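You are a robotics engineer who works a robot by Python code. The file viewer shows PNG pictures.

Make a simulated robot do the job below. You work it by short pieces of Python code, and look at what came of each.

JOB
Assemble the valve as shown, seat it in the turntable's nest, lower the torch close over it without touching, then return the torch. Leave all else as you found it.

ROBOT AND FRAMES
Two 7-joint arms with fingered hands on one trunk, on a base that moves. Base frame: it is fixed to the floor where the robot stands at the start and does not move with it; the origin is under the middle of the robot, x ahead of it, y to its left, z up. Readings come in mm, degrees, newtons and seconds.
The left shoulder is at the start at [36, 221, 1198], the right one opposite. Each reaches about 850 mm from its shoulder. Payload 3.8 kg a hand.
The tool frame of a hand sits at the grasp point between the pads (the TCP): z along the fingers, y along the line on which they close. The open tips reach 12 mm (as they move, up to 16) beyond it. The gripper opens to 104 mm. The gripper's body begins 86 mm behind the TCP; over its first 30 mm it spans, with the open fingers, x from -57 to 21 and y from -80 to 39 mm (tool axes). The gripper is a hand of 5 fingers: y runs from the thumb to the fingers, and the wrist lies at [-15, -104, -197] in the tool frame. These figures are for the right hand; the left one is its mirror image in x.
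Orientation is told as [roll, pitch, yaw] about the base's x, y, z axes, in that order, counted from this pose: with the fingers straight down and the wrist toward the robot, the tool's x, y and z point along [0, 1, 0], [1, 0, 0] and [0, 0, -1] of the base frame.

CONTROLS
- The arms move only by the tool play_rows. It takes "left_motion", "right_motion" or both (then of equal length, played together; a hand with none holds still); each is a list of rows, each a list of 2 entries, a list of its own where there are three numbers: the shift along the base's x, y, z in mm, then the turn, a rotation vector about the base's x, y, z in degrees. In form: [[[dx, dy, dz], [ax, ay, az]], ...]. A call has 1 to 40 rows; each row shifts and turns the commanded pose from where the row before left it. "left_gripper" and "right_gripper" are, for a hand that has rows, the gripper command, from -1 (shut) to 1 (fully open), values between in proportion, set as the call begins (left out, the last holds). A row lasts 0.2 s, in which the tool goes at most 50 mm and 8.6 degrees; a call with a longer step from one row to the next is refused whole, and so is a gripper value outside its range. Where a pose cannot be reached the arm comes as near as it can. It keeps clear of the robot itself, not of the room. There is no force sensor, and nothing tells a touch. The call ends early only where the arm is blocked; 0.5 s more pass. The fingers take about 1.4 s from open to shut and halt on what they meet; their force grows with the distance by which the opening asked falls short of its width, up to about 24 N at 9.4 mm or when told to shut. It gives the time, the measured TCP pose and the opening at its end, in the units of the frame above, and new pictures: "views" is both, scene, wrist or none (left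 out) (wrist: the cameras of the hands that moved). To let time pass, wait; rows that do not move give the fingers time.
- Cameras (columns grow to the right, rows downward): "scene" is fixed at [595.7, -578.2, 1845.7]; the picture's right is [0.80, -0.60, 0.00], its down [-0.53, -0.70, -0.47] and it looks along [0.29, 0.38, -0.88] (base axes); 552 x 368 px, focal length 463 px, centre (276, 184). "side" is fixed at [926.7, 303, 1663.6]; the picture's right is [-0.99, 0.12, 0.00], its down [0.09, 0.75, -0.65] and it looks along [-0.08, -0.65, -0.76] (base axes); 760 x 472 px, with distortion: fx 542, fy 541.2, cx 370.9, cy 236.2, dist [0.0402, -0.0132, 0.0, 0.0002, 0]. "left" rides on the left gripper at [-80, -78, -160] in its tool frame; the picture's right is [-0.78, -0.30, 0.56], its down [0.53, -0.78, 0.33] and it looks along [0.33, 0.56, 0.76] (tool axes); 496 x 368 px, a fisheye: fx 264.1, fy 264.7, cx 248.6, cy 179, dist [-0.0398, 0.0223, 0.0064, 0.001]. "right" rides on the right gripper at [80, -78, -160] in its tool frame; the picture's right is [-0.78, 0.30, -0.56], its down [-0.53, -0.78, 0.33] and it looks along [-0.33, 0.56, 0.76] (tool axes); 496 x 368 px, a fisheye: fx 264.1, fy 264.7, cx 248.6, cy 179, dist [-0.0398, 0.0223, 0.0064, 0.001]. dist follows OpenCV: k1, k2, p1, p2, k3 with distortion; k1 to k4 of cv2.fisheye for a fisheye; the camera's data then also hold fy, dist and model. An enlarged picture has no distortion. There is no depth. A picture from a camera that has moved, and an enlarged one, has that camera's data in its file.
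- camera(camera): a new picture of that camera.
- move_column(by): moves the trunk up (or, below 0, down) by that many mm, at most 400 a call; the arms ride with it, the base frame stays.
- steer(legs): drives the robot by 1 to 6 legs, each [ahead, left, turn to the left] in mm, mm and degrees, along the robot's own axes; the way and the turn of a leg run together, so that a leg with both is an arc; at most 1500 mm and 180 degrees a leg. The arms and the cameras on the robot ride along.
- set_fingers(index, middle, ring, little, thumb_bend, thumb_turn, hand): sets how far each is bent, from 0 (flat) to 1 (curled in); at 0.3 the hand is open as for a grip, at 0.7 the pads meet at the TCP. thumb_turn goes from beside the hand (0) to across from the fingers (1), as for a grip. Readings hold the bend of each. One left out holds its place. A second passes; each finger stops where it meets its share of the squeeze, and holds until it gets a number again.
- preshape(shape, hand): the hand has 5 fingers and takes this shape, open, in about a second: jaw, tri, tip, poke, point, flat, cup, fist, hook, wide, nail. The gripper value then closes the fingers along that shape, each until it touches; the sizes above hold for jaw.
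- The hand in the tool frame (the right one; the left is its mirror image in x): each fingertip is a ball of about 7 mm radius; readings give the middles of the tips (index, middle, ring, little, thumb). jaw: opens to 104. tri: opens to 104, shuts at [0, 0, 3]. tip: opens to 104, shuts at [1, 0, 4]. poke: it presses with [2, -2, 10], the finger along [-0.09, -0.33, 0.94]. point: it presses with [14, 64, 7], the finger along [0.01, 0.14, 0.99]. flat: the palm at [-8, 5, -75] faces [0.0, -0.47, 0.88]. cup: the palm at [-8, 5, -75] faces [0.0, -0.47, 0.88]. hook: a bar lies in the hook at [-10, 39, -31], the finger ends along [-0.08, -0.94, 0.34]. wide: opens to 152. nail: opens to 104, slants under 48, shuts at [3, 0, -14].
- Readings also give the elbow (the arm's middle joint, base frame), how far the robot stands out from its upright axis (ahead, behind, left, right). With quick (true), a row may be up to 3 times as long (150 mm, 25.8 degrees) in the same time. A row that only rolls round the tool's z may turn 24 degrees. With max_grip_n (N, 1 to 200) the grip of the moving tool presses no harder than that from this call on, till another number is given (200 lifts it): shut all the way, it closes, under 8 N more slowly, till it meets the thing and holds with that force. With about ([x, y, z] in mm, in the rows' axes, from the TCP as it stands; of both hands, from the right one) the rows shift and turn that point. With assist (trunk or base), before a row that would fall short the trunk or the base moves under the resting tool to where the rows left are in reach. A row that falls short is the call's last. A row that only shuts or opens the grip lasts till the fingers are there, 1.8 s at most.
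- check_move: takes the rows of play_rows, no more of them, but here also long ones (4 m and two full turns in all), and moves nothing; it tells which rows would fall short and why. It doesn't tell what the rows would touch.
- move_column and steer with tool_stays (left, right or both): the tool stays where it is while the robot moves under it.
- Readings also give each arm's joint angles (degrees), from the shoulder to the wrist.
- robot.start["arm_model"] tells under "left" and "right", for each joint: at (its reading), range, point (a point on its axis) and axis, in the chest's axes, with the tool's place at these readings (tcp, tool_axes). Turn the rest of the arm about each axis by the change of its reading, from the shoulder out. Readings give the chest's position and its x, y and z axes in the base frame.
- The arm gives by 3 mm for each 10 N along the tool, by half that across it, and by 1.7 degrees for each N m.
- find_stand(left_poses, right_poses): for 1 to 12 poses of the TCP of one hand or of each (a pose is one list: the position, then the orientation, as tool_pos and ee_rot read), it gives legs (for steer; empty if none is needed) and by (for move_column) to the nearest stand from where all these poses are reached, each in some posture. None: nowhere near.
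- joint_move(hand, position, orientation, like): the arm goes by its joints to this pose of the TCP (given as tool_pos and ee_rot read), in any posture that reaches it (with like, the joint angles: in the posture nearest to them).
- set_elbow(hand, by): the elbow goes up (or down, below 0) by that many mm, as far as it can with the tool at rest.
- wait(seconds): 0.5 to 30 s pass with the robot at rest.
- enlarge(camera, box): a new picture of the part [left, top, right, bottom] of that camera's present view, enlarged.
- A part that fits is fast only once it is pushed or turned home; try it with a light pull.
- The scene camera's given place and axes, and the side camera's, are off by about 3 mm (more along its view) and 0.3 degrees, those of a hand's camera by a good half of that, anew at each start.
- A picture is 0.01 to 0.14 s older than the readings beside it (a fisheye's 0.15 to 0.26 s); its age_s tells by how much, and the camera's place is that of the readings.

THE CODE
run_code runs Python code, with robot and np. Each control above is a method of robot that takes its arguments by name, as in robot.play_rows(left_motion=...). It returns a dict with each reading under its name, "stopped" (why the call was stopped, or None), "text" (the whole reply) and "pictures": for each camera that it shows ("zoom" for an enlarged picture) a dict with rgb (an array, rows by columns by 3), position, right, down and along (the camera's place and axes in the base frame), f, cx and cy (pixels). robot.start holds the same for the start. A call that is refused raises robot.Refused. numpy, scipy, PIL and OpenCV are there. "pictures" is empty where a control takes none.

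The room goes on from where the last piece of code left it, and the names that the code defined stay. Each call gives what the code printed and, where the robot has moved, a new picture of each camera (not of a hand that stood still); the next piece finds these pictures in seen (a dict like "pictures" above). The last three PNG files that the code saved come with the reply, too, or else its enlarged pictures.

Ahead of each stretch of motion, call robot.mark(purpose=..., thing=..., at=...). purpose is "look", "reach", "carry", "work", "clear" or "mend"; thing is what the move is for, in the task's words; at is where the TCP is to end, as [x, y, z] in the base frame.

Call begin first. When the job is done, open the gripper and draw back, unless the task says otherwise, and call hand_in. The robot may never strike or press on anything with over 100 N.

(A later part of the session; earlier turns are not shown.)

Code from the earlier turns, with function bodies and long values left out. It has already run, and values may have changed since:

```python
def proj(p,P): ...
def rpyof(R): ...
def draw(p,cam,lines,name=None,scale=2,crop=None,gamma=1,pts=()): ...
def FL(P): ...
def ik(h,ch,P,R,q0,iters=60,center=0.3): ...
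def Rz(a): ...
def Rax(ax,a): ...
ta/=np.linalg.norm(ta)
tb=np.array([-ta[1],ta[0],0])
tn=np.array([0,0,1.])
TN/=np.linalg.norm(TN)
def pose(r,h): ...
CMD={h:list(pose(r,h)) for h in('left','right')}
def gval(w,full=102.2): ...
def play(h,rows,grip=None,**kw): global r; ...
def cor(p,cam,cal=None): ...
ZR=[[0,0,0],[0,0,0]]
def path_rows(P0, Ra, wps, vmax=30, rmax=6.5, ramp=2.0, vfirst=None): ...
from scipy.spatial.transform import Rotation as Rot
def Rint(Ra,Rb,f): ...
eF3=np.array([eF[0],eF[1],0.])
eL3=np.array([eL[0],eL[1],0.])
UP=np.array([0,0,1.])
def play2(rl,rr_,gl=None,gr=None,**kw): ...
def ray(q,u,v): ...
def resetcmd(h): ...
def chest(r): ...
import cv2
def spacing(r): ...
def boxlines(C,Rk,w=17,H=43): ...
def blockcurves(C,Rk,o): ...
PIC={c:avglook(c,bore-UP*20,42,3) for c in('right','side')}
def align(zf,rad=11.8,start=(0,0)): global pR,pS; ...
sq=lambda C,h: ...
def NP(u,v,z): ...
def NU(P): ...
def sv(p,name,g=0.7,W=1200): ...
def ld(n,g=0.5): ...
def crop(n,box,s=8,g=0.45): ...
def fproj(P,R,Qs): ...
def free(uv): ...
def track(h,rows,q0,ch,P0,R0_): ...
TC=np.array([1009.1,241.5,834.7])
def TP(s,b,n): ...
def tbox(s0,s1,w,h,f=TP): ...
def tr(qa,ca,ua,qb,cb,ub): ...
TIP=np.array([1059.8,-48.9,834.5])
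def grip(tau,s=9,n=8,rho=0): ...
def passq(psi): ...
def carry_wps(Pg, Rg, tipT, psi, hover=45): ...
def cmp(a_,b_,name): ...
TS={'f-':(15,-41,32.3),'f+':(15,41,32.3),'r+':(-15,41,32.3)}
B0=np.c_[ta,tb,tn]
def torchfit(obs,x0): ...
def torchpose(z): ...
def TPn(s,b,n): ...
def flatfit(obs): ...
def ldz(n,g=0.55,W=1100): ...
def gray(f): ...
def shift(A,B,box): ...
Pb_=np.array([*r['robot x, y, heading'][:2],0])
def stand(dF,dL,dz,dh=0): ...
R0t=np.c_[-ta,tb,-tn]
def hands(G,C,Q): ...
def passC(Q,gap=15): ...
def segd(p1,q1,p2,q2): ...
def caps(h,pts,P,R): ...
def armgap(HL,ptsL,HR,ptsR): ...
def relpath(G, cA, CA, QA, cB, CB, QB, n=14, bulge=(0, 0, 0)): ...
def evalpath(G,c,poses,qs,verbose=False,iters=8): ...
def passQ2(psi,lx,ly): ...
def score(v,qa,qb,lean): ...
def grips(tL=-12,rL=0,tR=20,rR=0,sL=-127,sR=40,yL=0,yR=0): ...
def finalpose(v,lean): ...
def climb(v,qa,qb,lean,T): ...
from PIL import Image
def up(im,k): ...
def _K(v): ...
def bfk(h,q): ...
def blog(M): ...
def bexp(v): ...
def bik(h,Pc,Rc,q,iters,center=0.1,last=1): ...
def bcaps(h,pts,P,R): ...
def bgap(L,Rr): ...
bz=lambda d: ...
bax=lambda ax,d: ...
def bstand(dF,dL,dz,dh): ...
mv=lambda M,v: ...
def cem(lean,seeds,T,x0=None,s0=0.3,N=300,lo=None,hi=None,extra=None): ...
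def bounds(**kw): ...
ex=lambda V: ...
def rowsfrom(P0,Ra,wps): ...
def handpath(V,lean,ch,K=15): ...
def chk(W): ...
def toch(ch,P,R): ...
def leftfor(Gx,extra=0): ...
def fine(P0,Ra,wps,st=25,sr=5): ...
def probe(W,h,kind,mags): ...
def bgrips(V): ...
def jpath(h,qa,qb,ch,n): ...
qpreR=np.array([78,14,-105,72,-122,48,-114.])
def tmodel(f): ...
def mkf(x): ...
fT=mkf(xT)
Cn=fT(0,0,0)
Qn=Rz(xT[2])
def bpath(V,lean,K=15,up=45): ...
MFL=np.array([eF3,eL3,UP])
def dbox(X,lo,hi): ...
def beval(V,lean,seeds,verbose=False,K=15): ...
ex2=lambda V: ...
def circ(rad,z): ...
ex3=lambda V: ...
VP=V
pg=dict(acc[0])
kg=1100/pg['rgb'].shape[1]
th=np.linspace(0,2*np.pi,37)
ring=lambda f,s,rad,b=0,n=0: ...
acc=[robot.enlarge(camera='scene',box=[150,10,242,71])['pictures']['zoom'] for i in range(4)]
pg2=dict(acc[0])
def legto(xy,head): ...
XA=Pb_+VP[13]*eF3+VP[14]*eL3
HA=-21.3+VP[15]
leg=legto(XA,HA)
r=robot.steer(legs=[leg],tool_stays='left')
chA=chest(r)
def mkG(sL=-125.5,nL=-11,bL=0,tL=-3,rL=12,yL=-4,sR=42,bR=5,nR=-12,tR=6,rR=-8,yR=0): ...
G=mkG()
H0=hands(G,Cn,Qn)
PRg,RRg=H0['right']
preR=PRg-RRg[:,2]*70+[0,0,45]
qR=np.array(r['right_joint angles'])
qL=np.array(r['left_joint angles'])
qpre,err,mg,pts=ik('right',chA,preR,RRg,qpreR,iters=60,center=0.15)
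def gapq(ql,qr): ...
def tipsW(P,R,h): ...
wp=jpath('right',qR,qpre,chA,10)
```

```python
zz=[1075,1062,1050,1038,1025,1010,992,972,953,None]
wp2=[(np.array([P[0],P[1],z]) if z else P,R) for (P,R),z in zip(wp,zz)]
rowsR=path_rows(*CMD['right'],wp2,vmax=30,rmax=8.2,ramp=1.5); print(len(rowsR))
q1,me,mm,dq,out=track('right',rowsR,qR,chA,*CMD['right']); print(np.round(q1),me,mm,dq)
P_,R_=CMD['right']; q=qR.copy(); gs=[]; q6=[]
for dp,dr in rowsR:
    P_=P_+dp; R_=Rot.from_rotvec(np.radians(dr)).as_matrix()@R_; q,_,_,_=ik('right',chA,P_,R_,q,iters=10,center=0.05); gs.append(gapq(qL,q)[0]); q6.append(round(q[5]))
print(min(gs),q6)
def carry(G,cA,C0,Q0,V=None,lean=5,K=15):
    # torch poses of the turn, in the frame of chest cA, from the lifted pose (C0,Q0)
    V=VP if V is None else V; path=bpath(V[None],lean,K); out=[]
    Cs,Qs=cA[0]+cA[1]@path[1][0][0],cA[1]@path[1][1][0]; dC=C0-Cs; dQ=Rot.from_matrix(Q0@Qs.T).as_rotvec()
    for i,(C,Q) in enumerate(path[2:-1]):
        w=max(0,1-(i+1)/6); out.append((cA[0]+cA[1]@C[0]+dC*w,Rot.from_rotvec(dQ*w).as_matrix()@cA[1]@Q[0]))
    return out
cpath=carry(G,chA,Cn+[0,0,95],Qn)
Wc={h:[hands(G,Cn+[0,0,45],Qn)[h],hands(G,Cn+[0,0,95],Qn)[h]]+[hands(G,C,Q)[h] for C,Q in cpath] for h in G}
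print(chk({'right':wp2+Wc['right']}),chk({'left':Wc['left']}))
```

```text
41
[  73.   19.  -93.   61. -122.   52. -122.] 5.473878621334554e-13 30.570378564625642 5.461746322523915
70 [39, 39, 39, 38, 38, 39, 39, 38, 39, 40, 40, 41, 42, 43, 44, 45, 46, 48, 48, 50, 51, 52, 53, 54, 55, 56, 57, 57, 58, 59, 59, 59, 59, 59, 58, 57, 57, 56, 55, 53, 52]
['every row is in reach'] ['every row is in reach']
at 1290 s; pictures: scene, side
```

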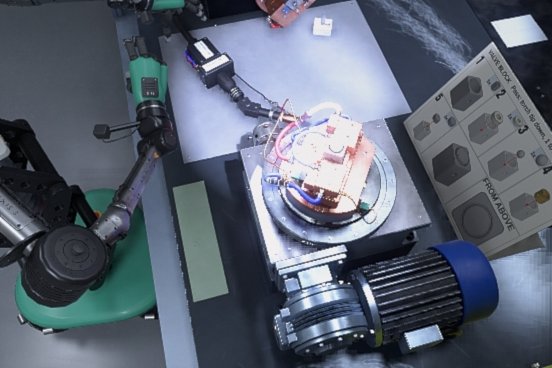

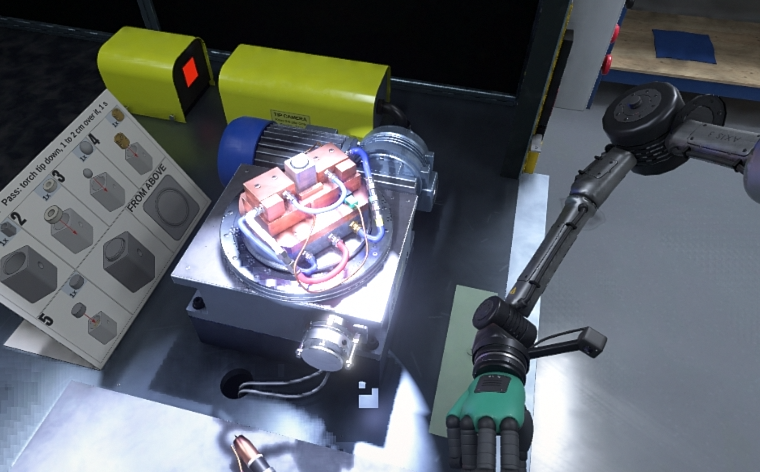

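```python
rowsR=path_rows(*CMD['right'],wp2,vmax=30,rmax=8.45,ramp=1.3); print(len(rowsR))
if len(rowsR)>40: raise SystemExit
robot.mark(purpose='reach',thing='torch',at=PRg.tolist())
play('right',rowsR)
print(np.round(FL(r['right_elbow'])),gapq(r['left_joint angles'],r['right_joint angles']),r['chest position'])
```

```text
39
t 1298.9 stop None | cmd [1022.47  196.89  936.66] [ 6.    8.   -1.95] | read [1020.4  194.9  936.5] [6.2, 8.0, -2.1] gap 52.8
 tips [[9.3, 34.0, 3.8], [-7.8, 34.6, 3.9], [-25.2, -7.6, -55.3], [-36.2, -7.6, -61.8], [-0.6, -35.6, 3.1]] q [72.9, 19.8, -92.2, 61.1, -122.5, 52.3, -121.8]
[ 659.  230. 1234.] (70, (4, 4)) [382.5, 252.9, 1322.5]
at 1299 s; pictures: scene, right, side
```

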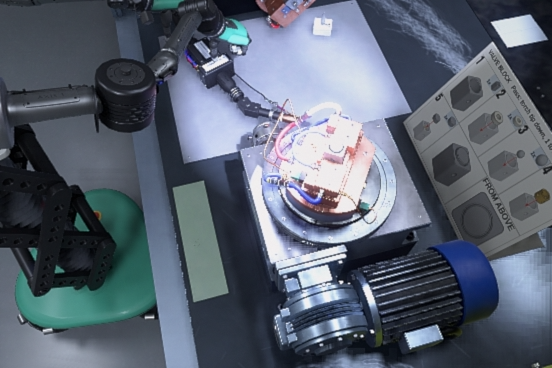

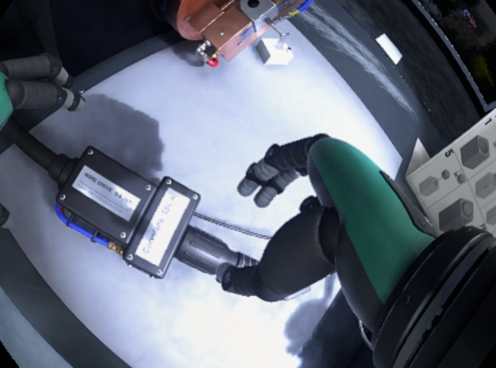

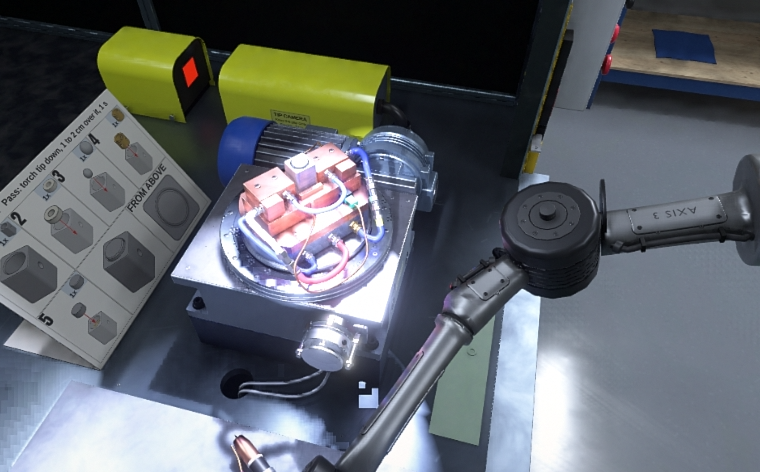

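```python
r=robot.preshape(shape='jaw',hand='right')
r=robot.move_column(by=-45)
for k in('stopped','clock','left_tool_pos','left_ee_rot','left_joint angles','right_tool_pos','right_ee_rot','right_joint angles','right_finger_gap','right_fingertips','chest position','chest axes','trunk travel left (down, up)'): print(k,r[k])
resetcmd('left'); resetcmd('right'); chA=chest(r)
def wz(h,box,n=3):
    acc=[robot.enlarge(camera=h,box=box)['pictures']['zoom'] for i in range(n)]
    p=dict(acc[0]); p['rgb']=np.mean([x['rgb'] for x in acc],0).astype(np.uint8); return p
pr=wz('right',[30,130,290,340]); kr=1100/pr['rgb'].shape[1]; draw(pr,'right',[],'c8_r1.png',scale=kr,gamma=0.7,pts=[fT(*m) for m in TS.values()])
print({n:np.round(proj(cor(pr,'right'),fT(*m))[0]*kr) for n,m in TS.items()})
pl=wz('left',[230,110,490,320]); kl=1100/pl['rgb'].shape[1]; draw(pl,'left',[],'c8_l1.png',scale=kl,gamma=0.7,pts=[fT(*m) for m in TS.values()])
print({n:np.round(proj(cor(pl,'left'),fT(*m))[0]*kl) for n,m in TS.items()})
```

```text
stopped None
clock 1301.0
left_tool_pos [998.9, 378.1, 858.0]
left_ee_rot [-3.1, -11.9, -1.7]
left_joint angles [22.5, 12.6, -26.2, 83.4, 2.0, -50.7, 27.7]
right_tool_pos [1022.1, 196.4, 892.3]
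right_ee_rot [6.2, 7.9, -2.1]
right_joint angles [76.4, 20.8, -96.3, 63.6, -120.8, 51.3, -119.0]
right_finger_gap 102.9
right_fingertips [[6.3, 57.1, 2.9], [-11.2, 59.4, 4.3], [-27.6, 59.3, 1.2], [-43.2, 57.0, -18.8], [0.2, -58.7, 2.3]]
chest position [388.4, 253.5, 1277.4]
chest axes [[0.9994, 0.0131, -0.032], [-0.0131, 0.9999, 0.0001], [0.032, 0.0003, 0.9995]]
trunk travel left (down, up) [-348.0, 108.0]
{'f-': array([726., 572.]), 'f+': array([863., 302.]), 'r+': array([774., 252.]), 'r-': array([613., 523.]), 'b-': array([290., 305.]), 'b+': array([447., 137.])}
{'f-': array([710., 234.]), 'f+': array([444.,  70.]), 'r+': array([340., 139.]), 'r-': array([542., 322.]), 'b-': array([155., 472.]), 'b+': array([107., 338.])}
at 1301 s; pictures: scene, right, left, side, c8_r1.png, c8_l1.png
```

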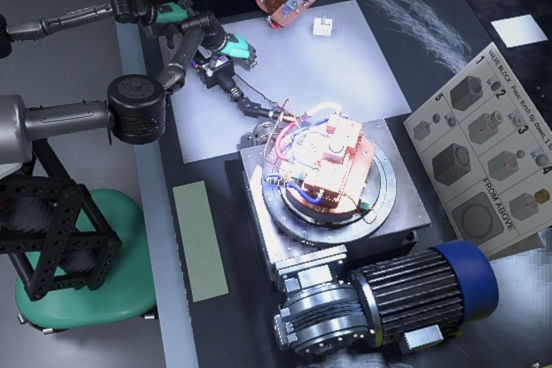

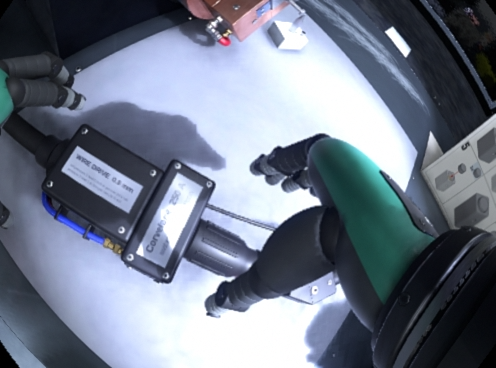

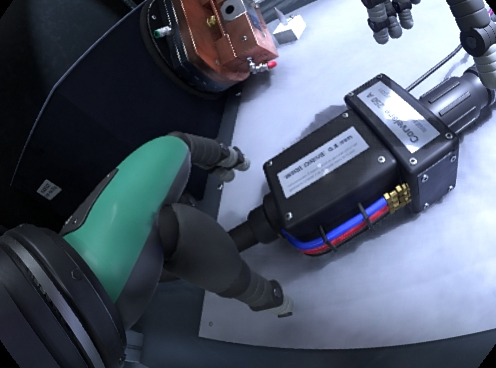

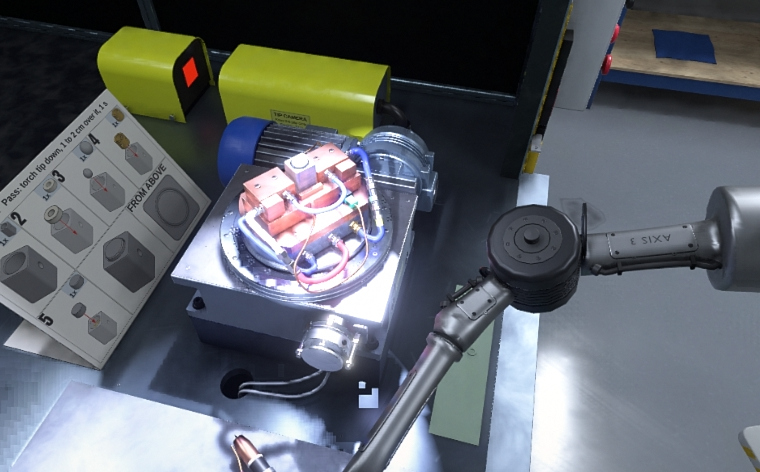

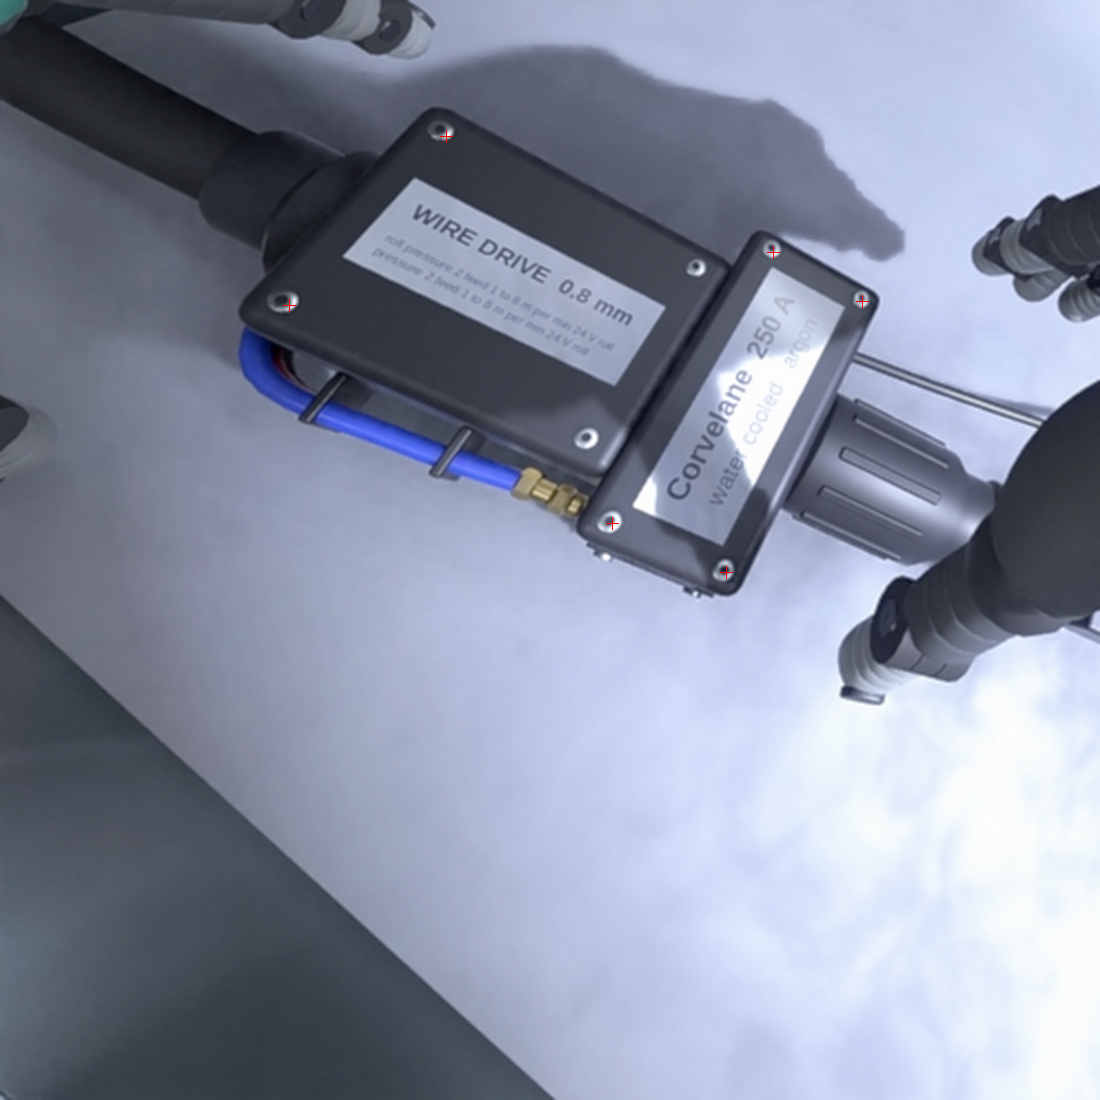

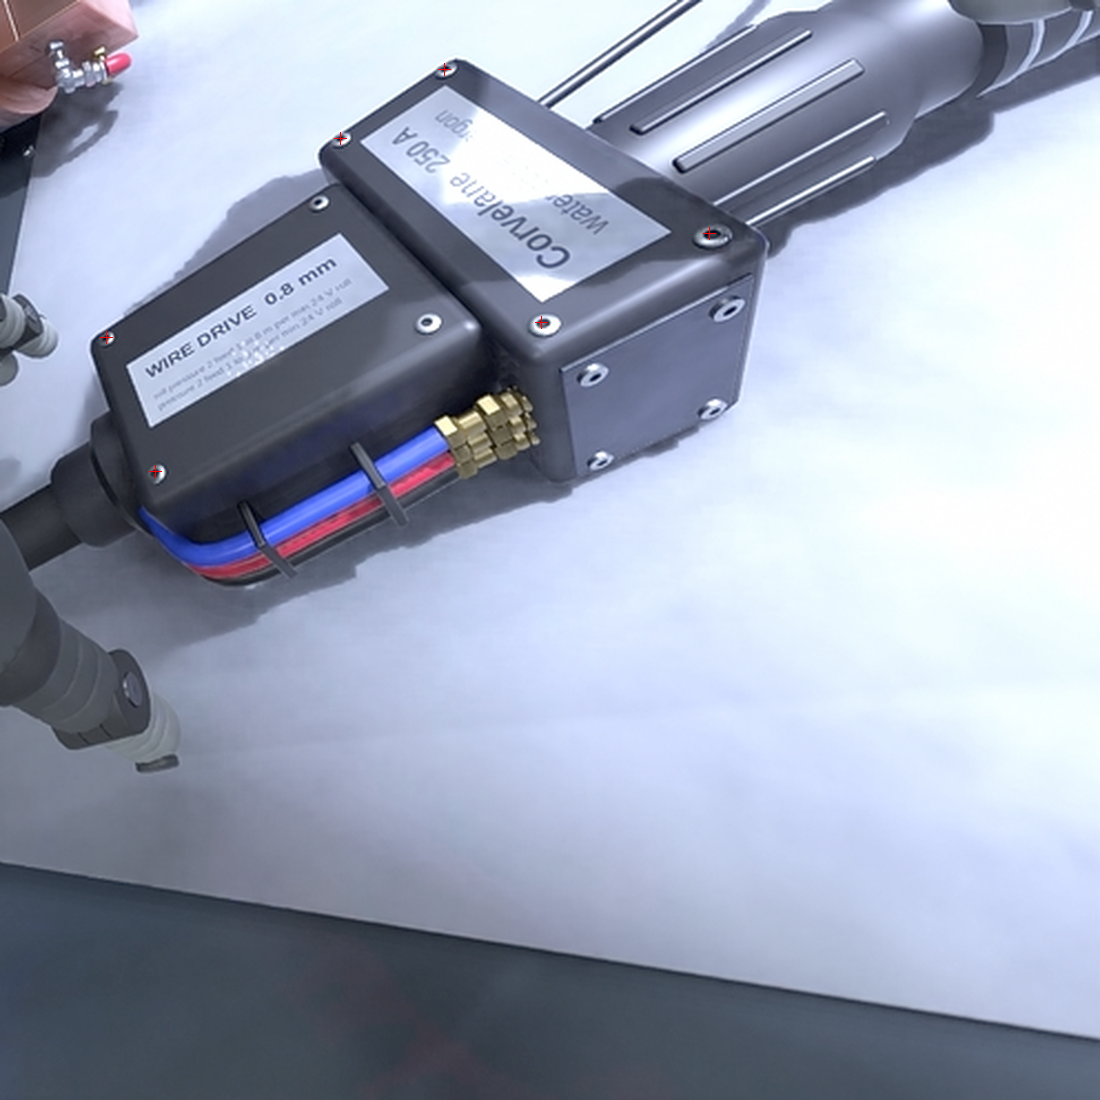

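```python
G=mkG(sL=-126.5); H0=hands(G,Cn,Qn)
def both(wl,wr,n,ramp=2.0):
    # rows of equal count for both hands, each along its own waypoints
    out={}
    k=np.arange(n)+0.5; w=np.minimum(1,np.minimum(k,n-k)/ramp); t=np.r_[0,np.cumsum(w)]; t/=t[-1]
    for h,(P,R) in(('left',wl),('right',wr)):
        P0,Ra=CMD[h]; out[h]=rowsfrom(P0,Ra,[(P0+(P-P0)*u,Rint(Ra,R,u)) for u in t[1:]])
    return out['left'],out['right']
rl,rr=both(H0['left'],H0['right'],8)
r=play2(rl,rr,gval(60,104),gval(80,104))
print(r['left_fingertips'],r['right_fingertips'],r['left_joint angles'],r['right_joint angles'],gapq(r['left_joint angles'],r['right_joint angles']))
def tipsT(h,C=None,Q=None):
    C=Cn if C is None else C; Q=Qn if Q is None else Q
    P,R=pose(r,h); return np.round((np.array(r[h+'_fingertips'])@R.T+P-C)@Q@B0,1).tolist()
print('L',tipsT('left')); print('R',tipsT('right'))
def wr2(name,g=0.7,k=1.6):
    ims=[]
    for c in('left','right'):
        p=robot.camera(camera=c)['pictures'][c]; PIC['w'+c]=p; ims.append(np.array(Image.fromarray((255*(p['rgb']/255.)**g).astype(np.uint8)).resize((int(496*k),int(368*k)),Image.LANCZOS)))
    Image.fromarray(np.hstack(ims)).save(name)
wr2('c8_w1.png')
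```

```text
left cmd [1013.8  373.1  823.7] [ -2.2 -12.   -6. ] read [1013.2, 373.6, 823.4] [-2.1, -12.0, -6.0] gap 60.1
right cmd [1013.1  204.5  822.7] [ 6.   8.  -1.9] read [1012.2, 205.6, 821.8] [5.6, 8.0, -1.8] gap 79.1
t 1303.2 stopped None
[[-7.9, 37.0, 4.3], [8.7, 37.4, 3.9], [24.2, -7.0, -55.8], [36.3, -9.3, -61.9], [-0.4, -37.2, 4.0]] [[7.0, 46.0, 3.6], [-10.4, 47.4, 4.1], [-26.5, 47.0, -0.4], [-42.7, 47.6, -15.2], [0.0, -48.2, 2.8]] [26.3, 12.9, -30.0, 73.2, 5.9, -42.5, 24.9] [70.2, 15.2, -98.7, 54.7, -124.4, 44.8, -117.6] (34, (4, 4))
L [[-116.3, 35.7, -7.5], [-132.8, 37.3, -7.6], [-154.4, -17.0, 40.9], [-166.9, -19.5, 46.0], [-128.9, -36.1, -22.9]]
R [[33.5, 49.2, -22.2], [50.8, 50.3, -24.5], [67.3, 50.4, -21.6], [84.8, 52.8, -8.7], [40.8, -44.0, -9.0]]
at 1303 s; pictures: scene, right, left, side, c8_w1.png
```

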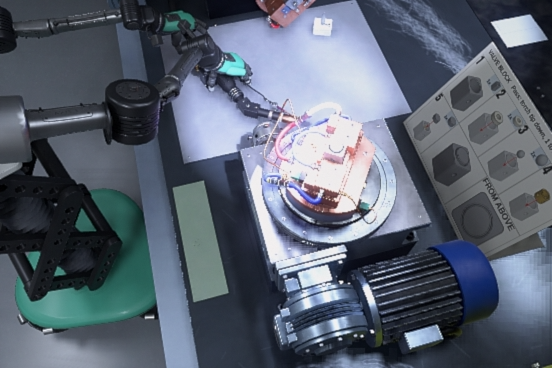

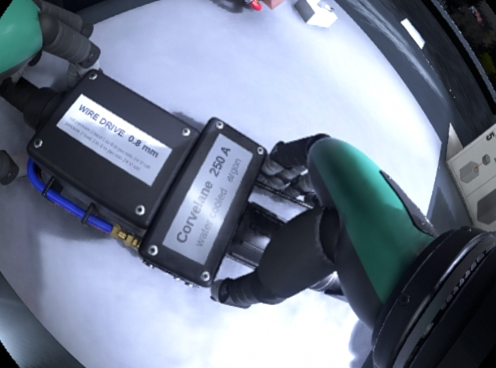

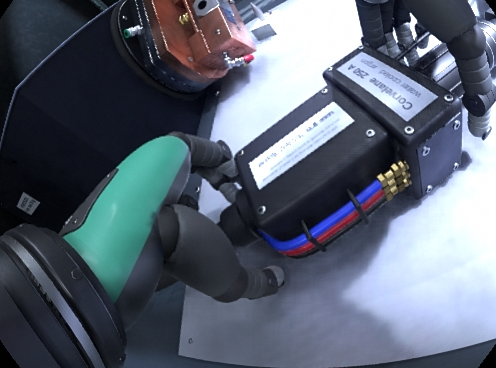

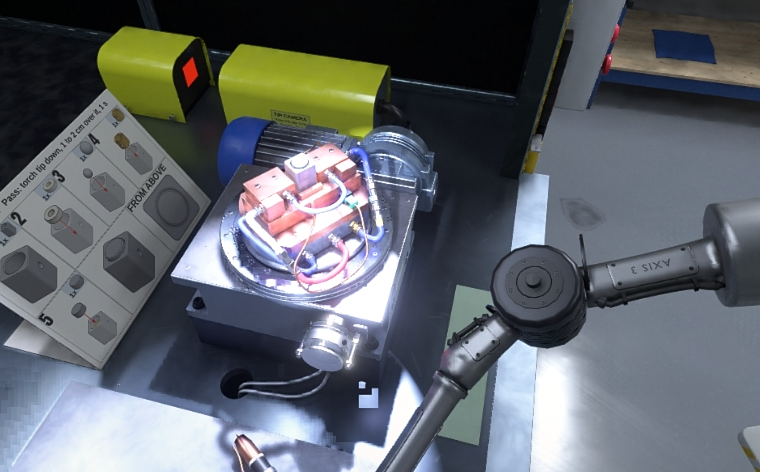

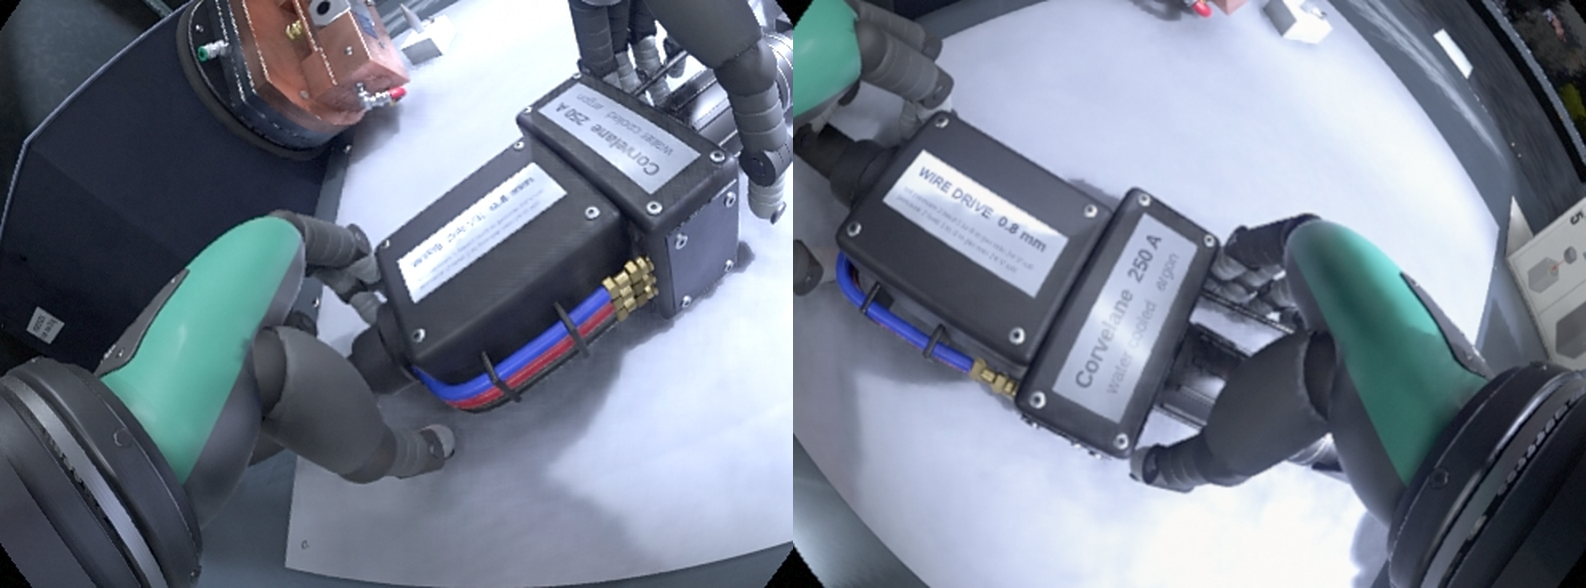

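```python
before={c:PIC['w'+c] for c in('left','right')}
r=play2([ZR]*9,[ZR]*9,-1,-1,max_grip_n=200)
print(r['left_fingertips'],r['left_bend']); print(r['right_fingertips'],r['right_bend'])
print('L',tipsT('left')); print('R',tipsT('right'))
wr2('c8_w2.png')
```

```text
left cmd [1013.8  373.1  823.7] [ -2.2 -12.   -6. ] read [1016.2, 372.6, 819.6] [-2.1, -12.1, -6.0] gap 30.7
right cmd [1013.1  204.5  822.7] [ 6.   8.  -1.9] read [1011.2, 204.3, 820.0] [5.6, 8.6, -1.6] gap 25.4
t 1307.8 stopped None
[[-7.9, 24.7, 3.7], [8.1, 24.1, 4.2], [25.5, -4.0, -65.2], [37.4, -4.6, -69.6], [0.1, -17.4, 2.6]] [0.56, 0.57, 1.0, 1.0, 0.61, 1.0]
[[6.0, 13.9, 3.2], [-10.0, 10.1, 3.4], [-26.6, 17.5, -0.9], [-42.0, 44.5, -13.5], [-0.3, -28.4, 2.1]] [0.66, 0.68, 0.63, 0.43, 0.55, 1.0]
L [[-116.3, 26.6, -13.3], [-132.3, 27.4, -14.4], [-155.1, -13.0, 46.9], [-167.2, -13.5, 50.6], [-127.2, -14.0, -21.3]]
R [[35.9, 16.4, -19.3], [51.9, 12.5, -20.5], [68.8, 20.3, -19.0], [85.1, 48.8, -12.1], [42.6, -25.3, -12.5]]
at 1308 s; pictures: scene, right, left, side, c8_w2.png
```

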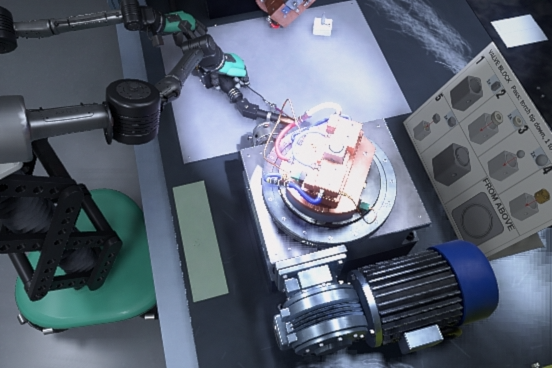

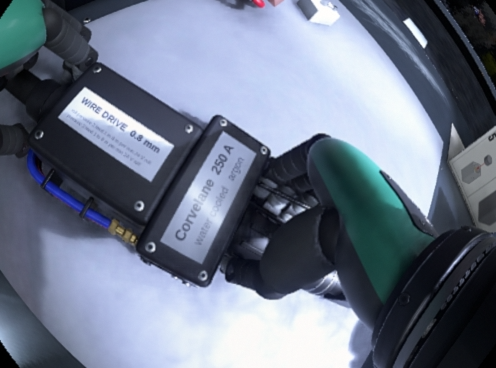

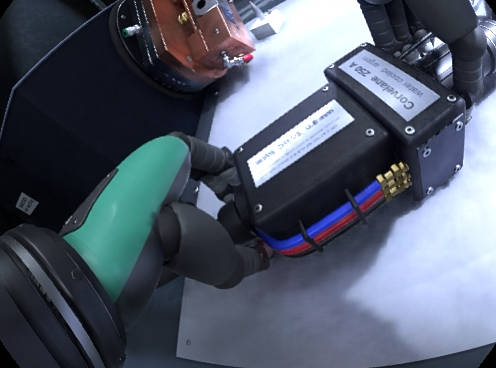

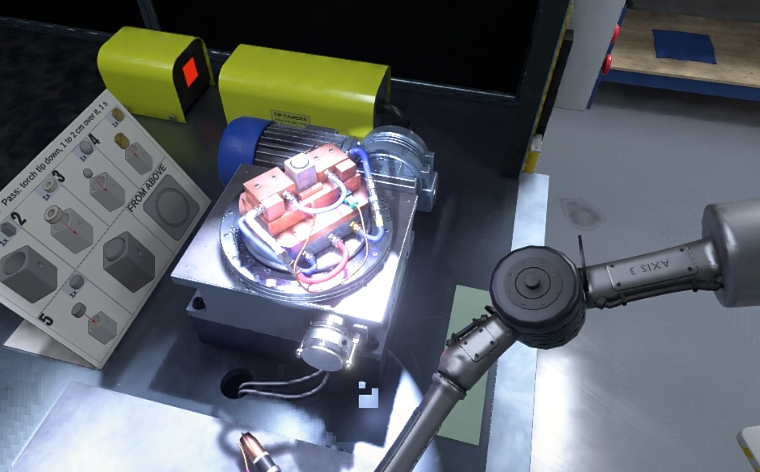

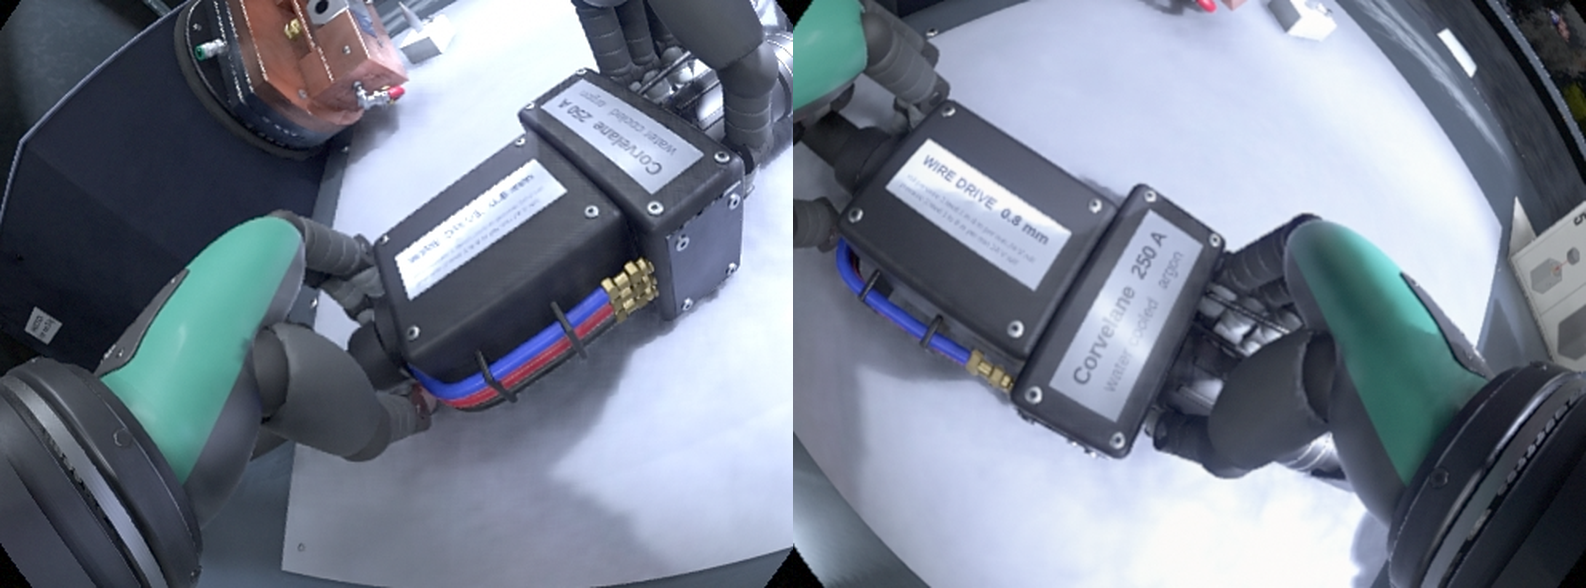

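```python
before={c:PIC['w'+c] for c in('left','right')}
robot.mark(purpose='carry',thing='torch',at=(CMD['right'][0]+[0,0,25]).tolist())
rows=[[[0,0,z],[0,0,0]] for z in(2,3,4,4,4,4,3,1)]+[ZR]*3
r=play2(rows,rows)
print(r['left_fingertips'],r['left_bend']); print(r['right_fingertips'],r['right_bend'])
wr2('c8_w3.png')
def cmp2(A,name):
    g=lambda x:(255*(cv2.resize(x['rgb'],None,fx=1.6,fy=1.6,interpolation=cv2.INTER_CUBIC).mean(2)/255.)**0.6).astype(np.uint8)
    Image.fromarray(np.hstack([np.dstack([g(A[c]),g(PIC['w'+c]),g(PIC['w'+c])]) for c in('left','right')])).save(name)
cmp2(before,'c8_c3.png')
```

```text
left cmd [1013.8  373.1  848.7] [ -2.2 -12.   -6. ] read [1016.6, 373.4, 846.7] [-2.1, -12.1, -5.9] gap 29.5
right cmd [1013.1  204.5  847.7] [ 6.   8.  -1.9] read [1013.4, 206.1, 846.3] [5.7, 8.6, -1.4] gap 24.9
t 1310.1 stopped None
[[-8.4, 24.7, 4.0], [9.1, 24.2, 4.4], [25.5, -4.0, -65.2], [37.4, -4.6, -69.6], [-0.9, -15.5, 3.2]] [0.56, 0.57, 1.0, 1.0, 0.61, 1.0]
[[5.0, 13.5, 2.0], [-10.8, 9.7, 4.2], [-27.5, 17.5, 0.5], [-42.1, 44.2, -13.4], [0.5, -27.0, 2.6]] [0.67, 0.68, 0.63, 0.43, 0.55, 1.0]
at 1310 s; pictures: scene, right, left, side, c8_w3.png, c8_c3.png
```

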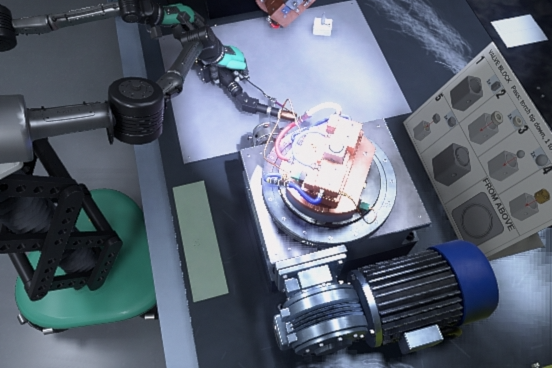

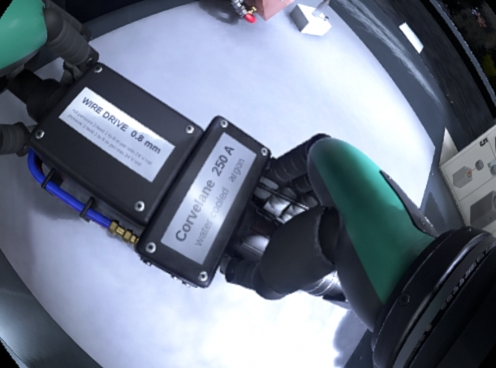

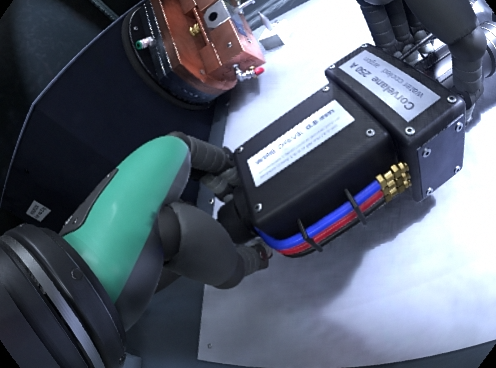

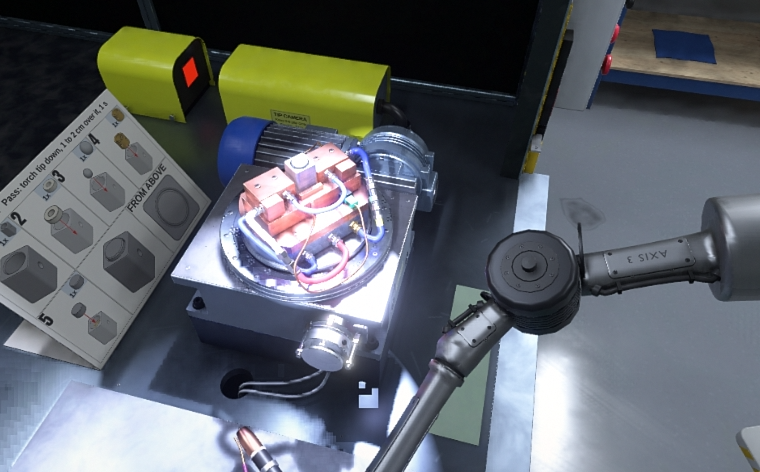

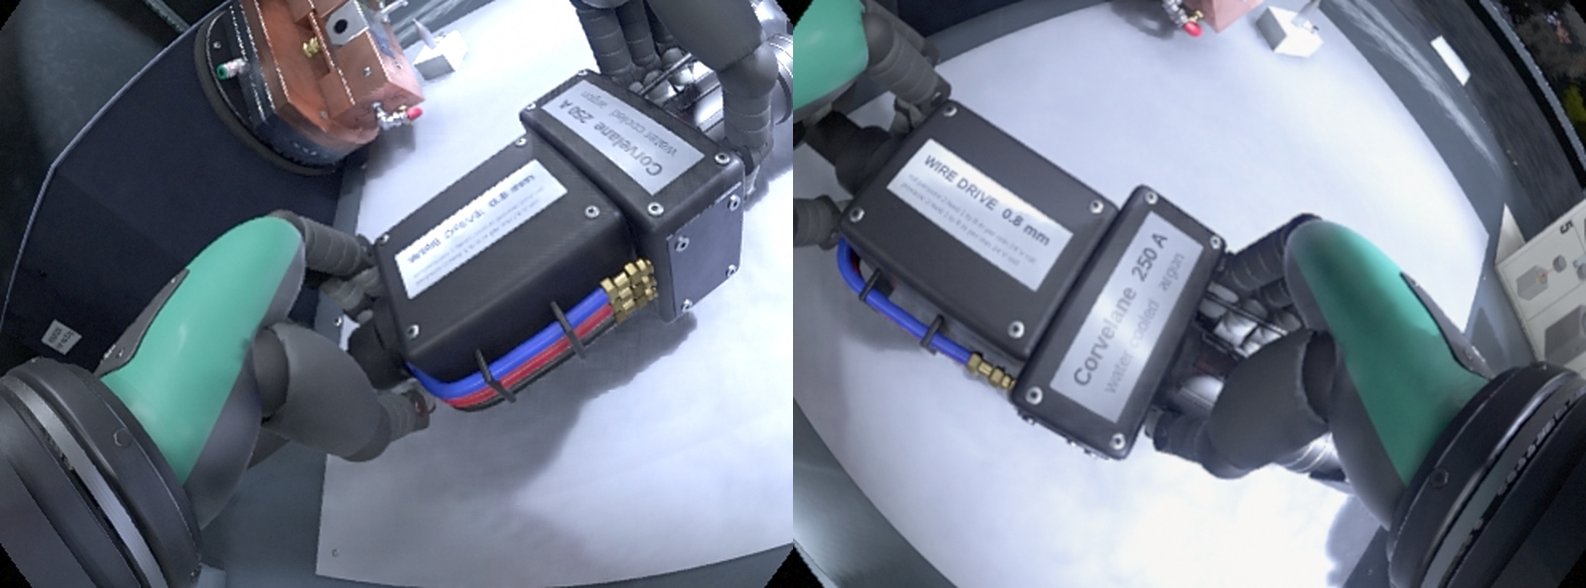

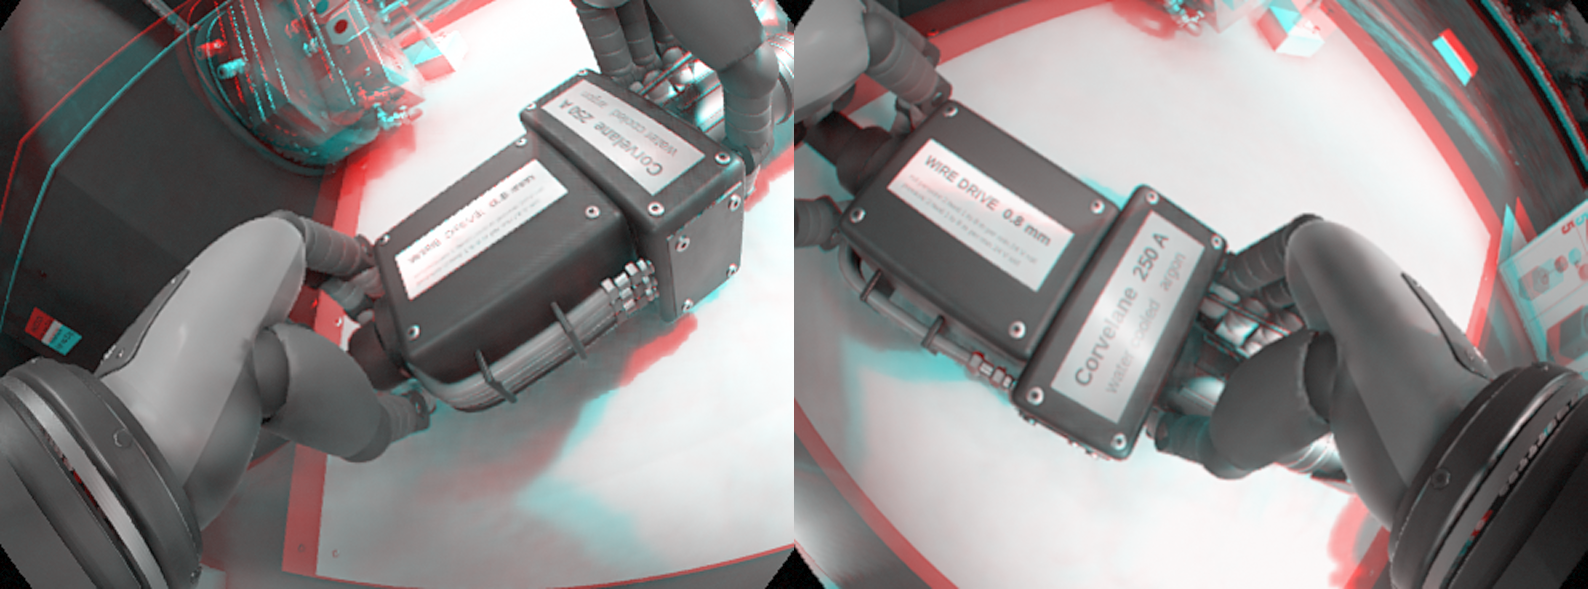

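```python
from scipy.optimize import least_squares
SCR=[np.array(m,float) for m in TS.values()]
def findscrew(p,cam,X,win):
    q=cor(p,cam); uv=proj(q,X)[0]; d=abs((X-q['position'])@q['along']); Rp=p['f']*2.9/d
    g=(p['rgb'].mean(2)/255.)**0.7; g=cv2.resize(g,None,fx=3,fy=3,interpolation=cv2.INTER_CUBIC); R3=Rp*3; n=int(1.6*R3)+1
    yy,xx=np.mgrid[-n:n+1,-n:n+1]; rr_=np.hypot(xx,yy)/R3; m1=(rr_>0.45)&(rr_<0.95); m0=rr_<0.33; m2=(rr_>1.15)&(rr_<1.5)
    Kk=m1/m1.sum()-0.45*m0/m0.sum()-0.55*m2/m2.sum(); c=np.round(uv*3).astype(int); w=int(win*p['f']/d*3)
    if min(c)-w-n<0 or c[0]+w+n>=g.shape[1] or c[1]+w+n>=g.shape[0]: return None
    resp=cv2.filter2D(g[c[1]-w-n:c[1]+w+n+1,c[0]-w-n:c[0]+w+n+1],-1,Kk)[n:-n,n:-n]; j,i=np.unravel_index(resp.argmax(),resp.shape)
    return ((c[0]-w+i+0.5)/3,(c[1]-w+j+0.5)/3),resp.max()
def fitpose(obs,C,Q):
    def res(z):
        Qz=Rot.from_rotvec(np.radians(z[3:])).as_matrix()@Q; out=[]
        for p,c,uv,m in obs:
            o_,d=ray(cor(p,c),*uv); out.append(np.cross(C+z[:3]+Qz@B0@m-o_,d/np.linalg.norm(d)))
        return np.concatenate(out)
    s=least_squares(res,np.zeros(6),loss='soft_l1',f_scale=0.7); return C+s.x[:3],Rot.from_rotvec(np.radians(s.x[3:])).as_matrix()@Q,np.linalg.norm(res(s.x).reshape(-1,3),axis=1)
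def inhand(C,Q,name=None,win=6):
    Z={'left':wz('left',[235,25,495,285]),'right':wz('right',[10,55,290,335])}
    for wn in(win,2.5):
        obs=[]
        for c,p in Z.items():
            for m in SCR:
                f=findscrew(p,c,C+Q@B0@m,wn)
                if f and f[1]>0.025: obs.append((p,c,f[0],m))
        C,Q,e=fitpose(obs,C,Q)
    print('fit n',len(obs),'res',np.round(e,1))
    if name: Image.fromarray(np.hstack([draw(p,c,[],scale=1.6,gamma=0.6,pts=[C+Q@B0@m for m in SCR]) for c,p in Z.items()])).save(name)
    return C,Q
def relto(h,C,Q,cmd=False):
    P,R=CMD[h] if cmd else pose(r,h); return Q.T@(P-C),Q.T@R
def fromhand(h,g):
    P,R=pose(r,h); Q=R@g[1].T; return P-Q@g[0],Q
Cm,Qm=inhand(Cn+[0,0,25],Qn,'c8_i1.png'); print(np.round(B0.T@(Cm-Cn),1),np.round(B0.T@Rot.from_matrix(Qm@Qn.T).as_rotvec(degrees=True),1))
GM={h:relto(h,Cm,Qm) for h in G}; GM0=dict(GM); GC={h:relto(h,Cm,Qm,True) for h in G}
print({h:np.round(B0.T@GM[h][0],1) for h in G}); print('L',tipsT('left',Cm,Qm)); print('R',tipsT('right',Cm,Qm))
```

```text
fit n 11 res [0.4 0.2 0.2 0.2 0.2 0.1 2.9 0.4 0.  0.1 0.3]
[-0.9  0.  25.2] [ 0.2  0.3 -1.9]
{'left': array([-126. ,   -1.7,  -13.8]), 'right': array([ 41.2,   6.5, -13.5])}
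L [[-116.6, 22.9, -12.3], [-134.0, 23.3, -13.5], [-154.7, -17.8, 48.1], [-166.8, -18.8, 51.7], [-125.4, -16.2, -20.1]]
R [[35.4, 19.4, -17.0], [51.1, 15.7, -20.1], [67.7, 24.5, -19.2], [82.4, 53.4, -11.0], [41.6, -20.6, -11.8]]
at 1310 s; pictures: c8_i1.png
```

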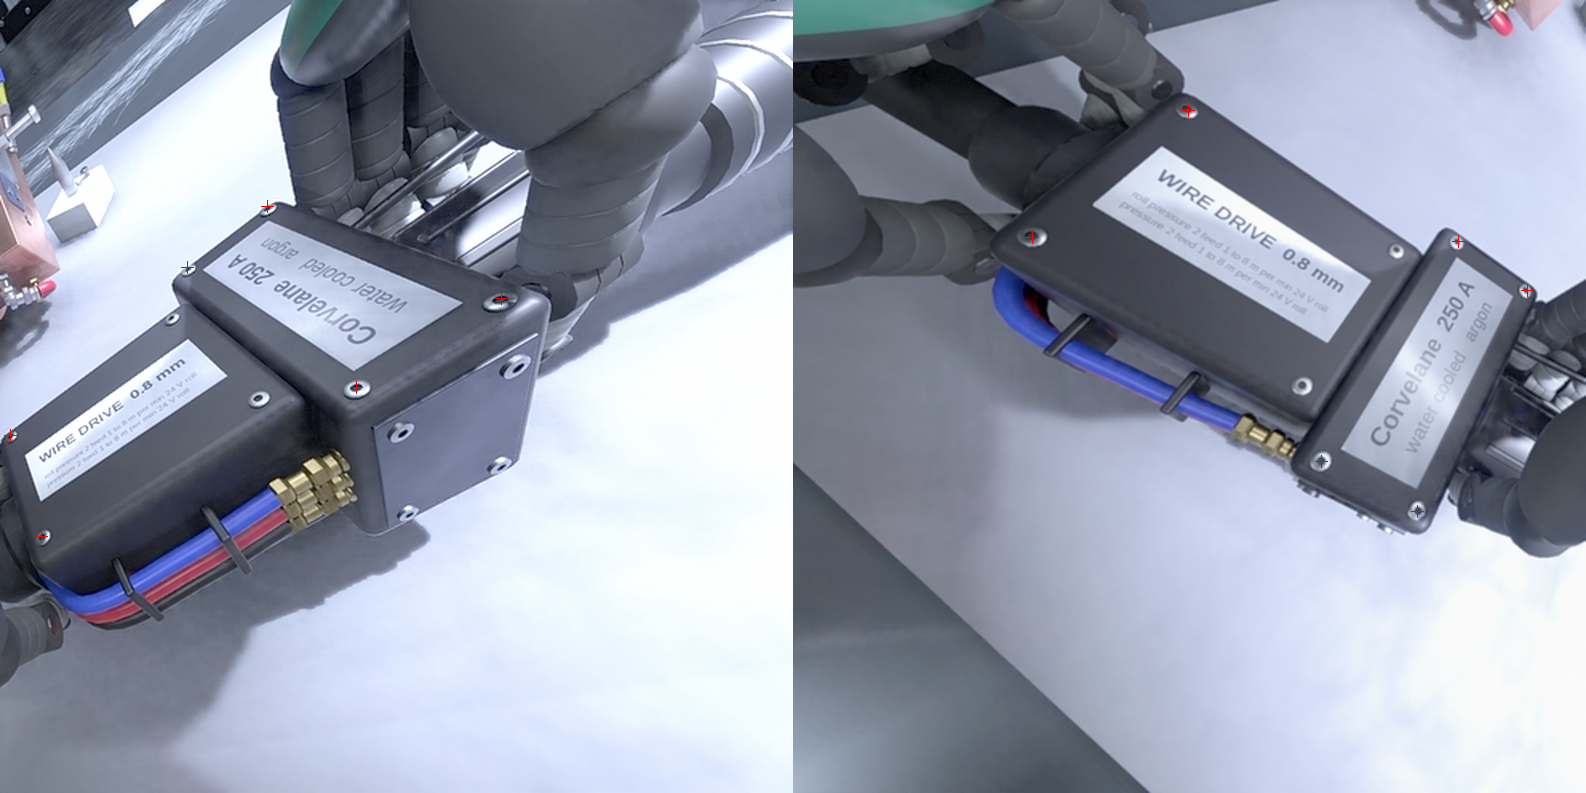

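```python
robot.mark(purpose='carry',thing='torch',at=(CMD['right'][0]+[0,0,107]).tolist())
r=robot.move_column(by=107)
def rep():
    for k in('stopped','clock','robot x, y, heading','left_tool_pos','left_ee_rot','left_joint angles','left_finger_gap','right_tool_pos','right_ee_rot','right_joint angles','right_finger_gap','chest position','chest axes','trunk travel left (down, up)'): print(k,r[k],end='; ')
    print()
def status(name=None,win=6):
    global Cm,Qm,GM
    C,Q=fromhand('right',GM['right']); Cm,Qm=inhand(C,Q,name,win); GM={h:relto(h,Cm,Qm) for h in GM}
    for h in GM: print(h,'in torch',np.round(B0.T@GM[h][0],1),'moved',np.round(B0.T@(GM[h][0]-GM0[h][0]),1),'turned',np.round(B0.T@Rot.from_matrix(GM[h][1]@GM0[h][1].T).as_rotvec(degrees=True),1),'tips',[tipsT(h,Cm,Qm)[i] for i in(0,1,4)])
    T_=Cm+Qm@(TIP-TC); print('C',np.round(FL(Cm)),'tip',np.round(FL(T_),1),'nozzle',np.round(MFL@Qm@TN,2),'g',np.round(B0.T@Qm.T@-UP,2),'armgap',gapq(r['left_joint angles'],r['right_joint angles']),'elbows',np.round(FL(r['left_elbow'])),np.round(FL(r['right_elbow'])))
rep(); status()
```

```text
stopped None; clock 1312.0; robot x, y, heading [410.3, 252.1, 0.7]; left_tool_pos [1016.5, 375.1, 952.0]; left_ee_rot [-2.1, -12.1, -6.0]; left_joint angles [23.8, 7.2, -21.6, 73.8, 4.7, -45.4, 16.0]; left_finger_gap 29.4; right_tool_pos [1012.5, 204.9, 952.9]; right_ee_rot [5.7, 8.5, -1.4]; right_joint angles [71.8, 15.3, -100.6, 54.9, -119.4, 45.5, -119.9]; right_finger_gap 24.4; chest position [383.2, 253.6, 1385.9]; chest axes [[0.9999, 0.0131, -0.003], [-0.0131, 0.9999, -0.0001], [0.003, 0.0001, 1.0]]; trunk travel left (down, up) [-455.0, 1.0]; 
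fit n 11 res [0.5 0.3 0.7 0.5 1.1 0.5 2.8 0.8 0.4 0.6 0.4]
left in torch [-127.6   -3.6  -14.8] moved [-1.7 -1.9 -1. ] turned [-0.4 -0.2 -0.1] tips [[-118.2, 21.1, -13.5], [-135.7, 21.4, -14.8], [-127.1, -18.1, -21.0]]
right in torch [ 42.4   4.  -12.6] moved [ 1.3 -2.5  0.8] turned [-0.3 -0.2 -0. ] tips [[36.8, 18.8, -17.1], [52.4, 13.2, -19.3], [42.8, -23.1, -10.8]]
C [845. 608. 966.] tip [1020.2  370.3  964.4] nozzle [ 0.83 -0.56  0.  ] g [ 0.01 -0.01 -1.  ] armgap (35, (4, 4)) elbows [ 330.  675. 1132.] [ 652.  248. 1293.]
at 1312 s; pictures: scene, right, left, side, 8195_zoom.png, 8196_zoom.png, 8197_zoom.png
```

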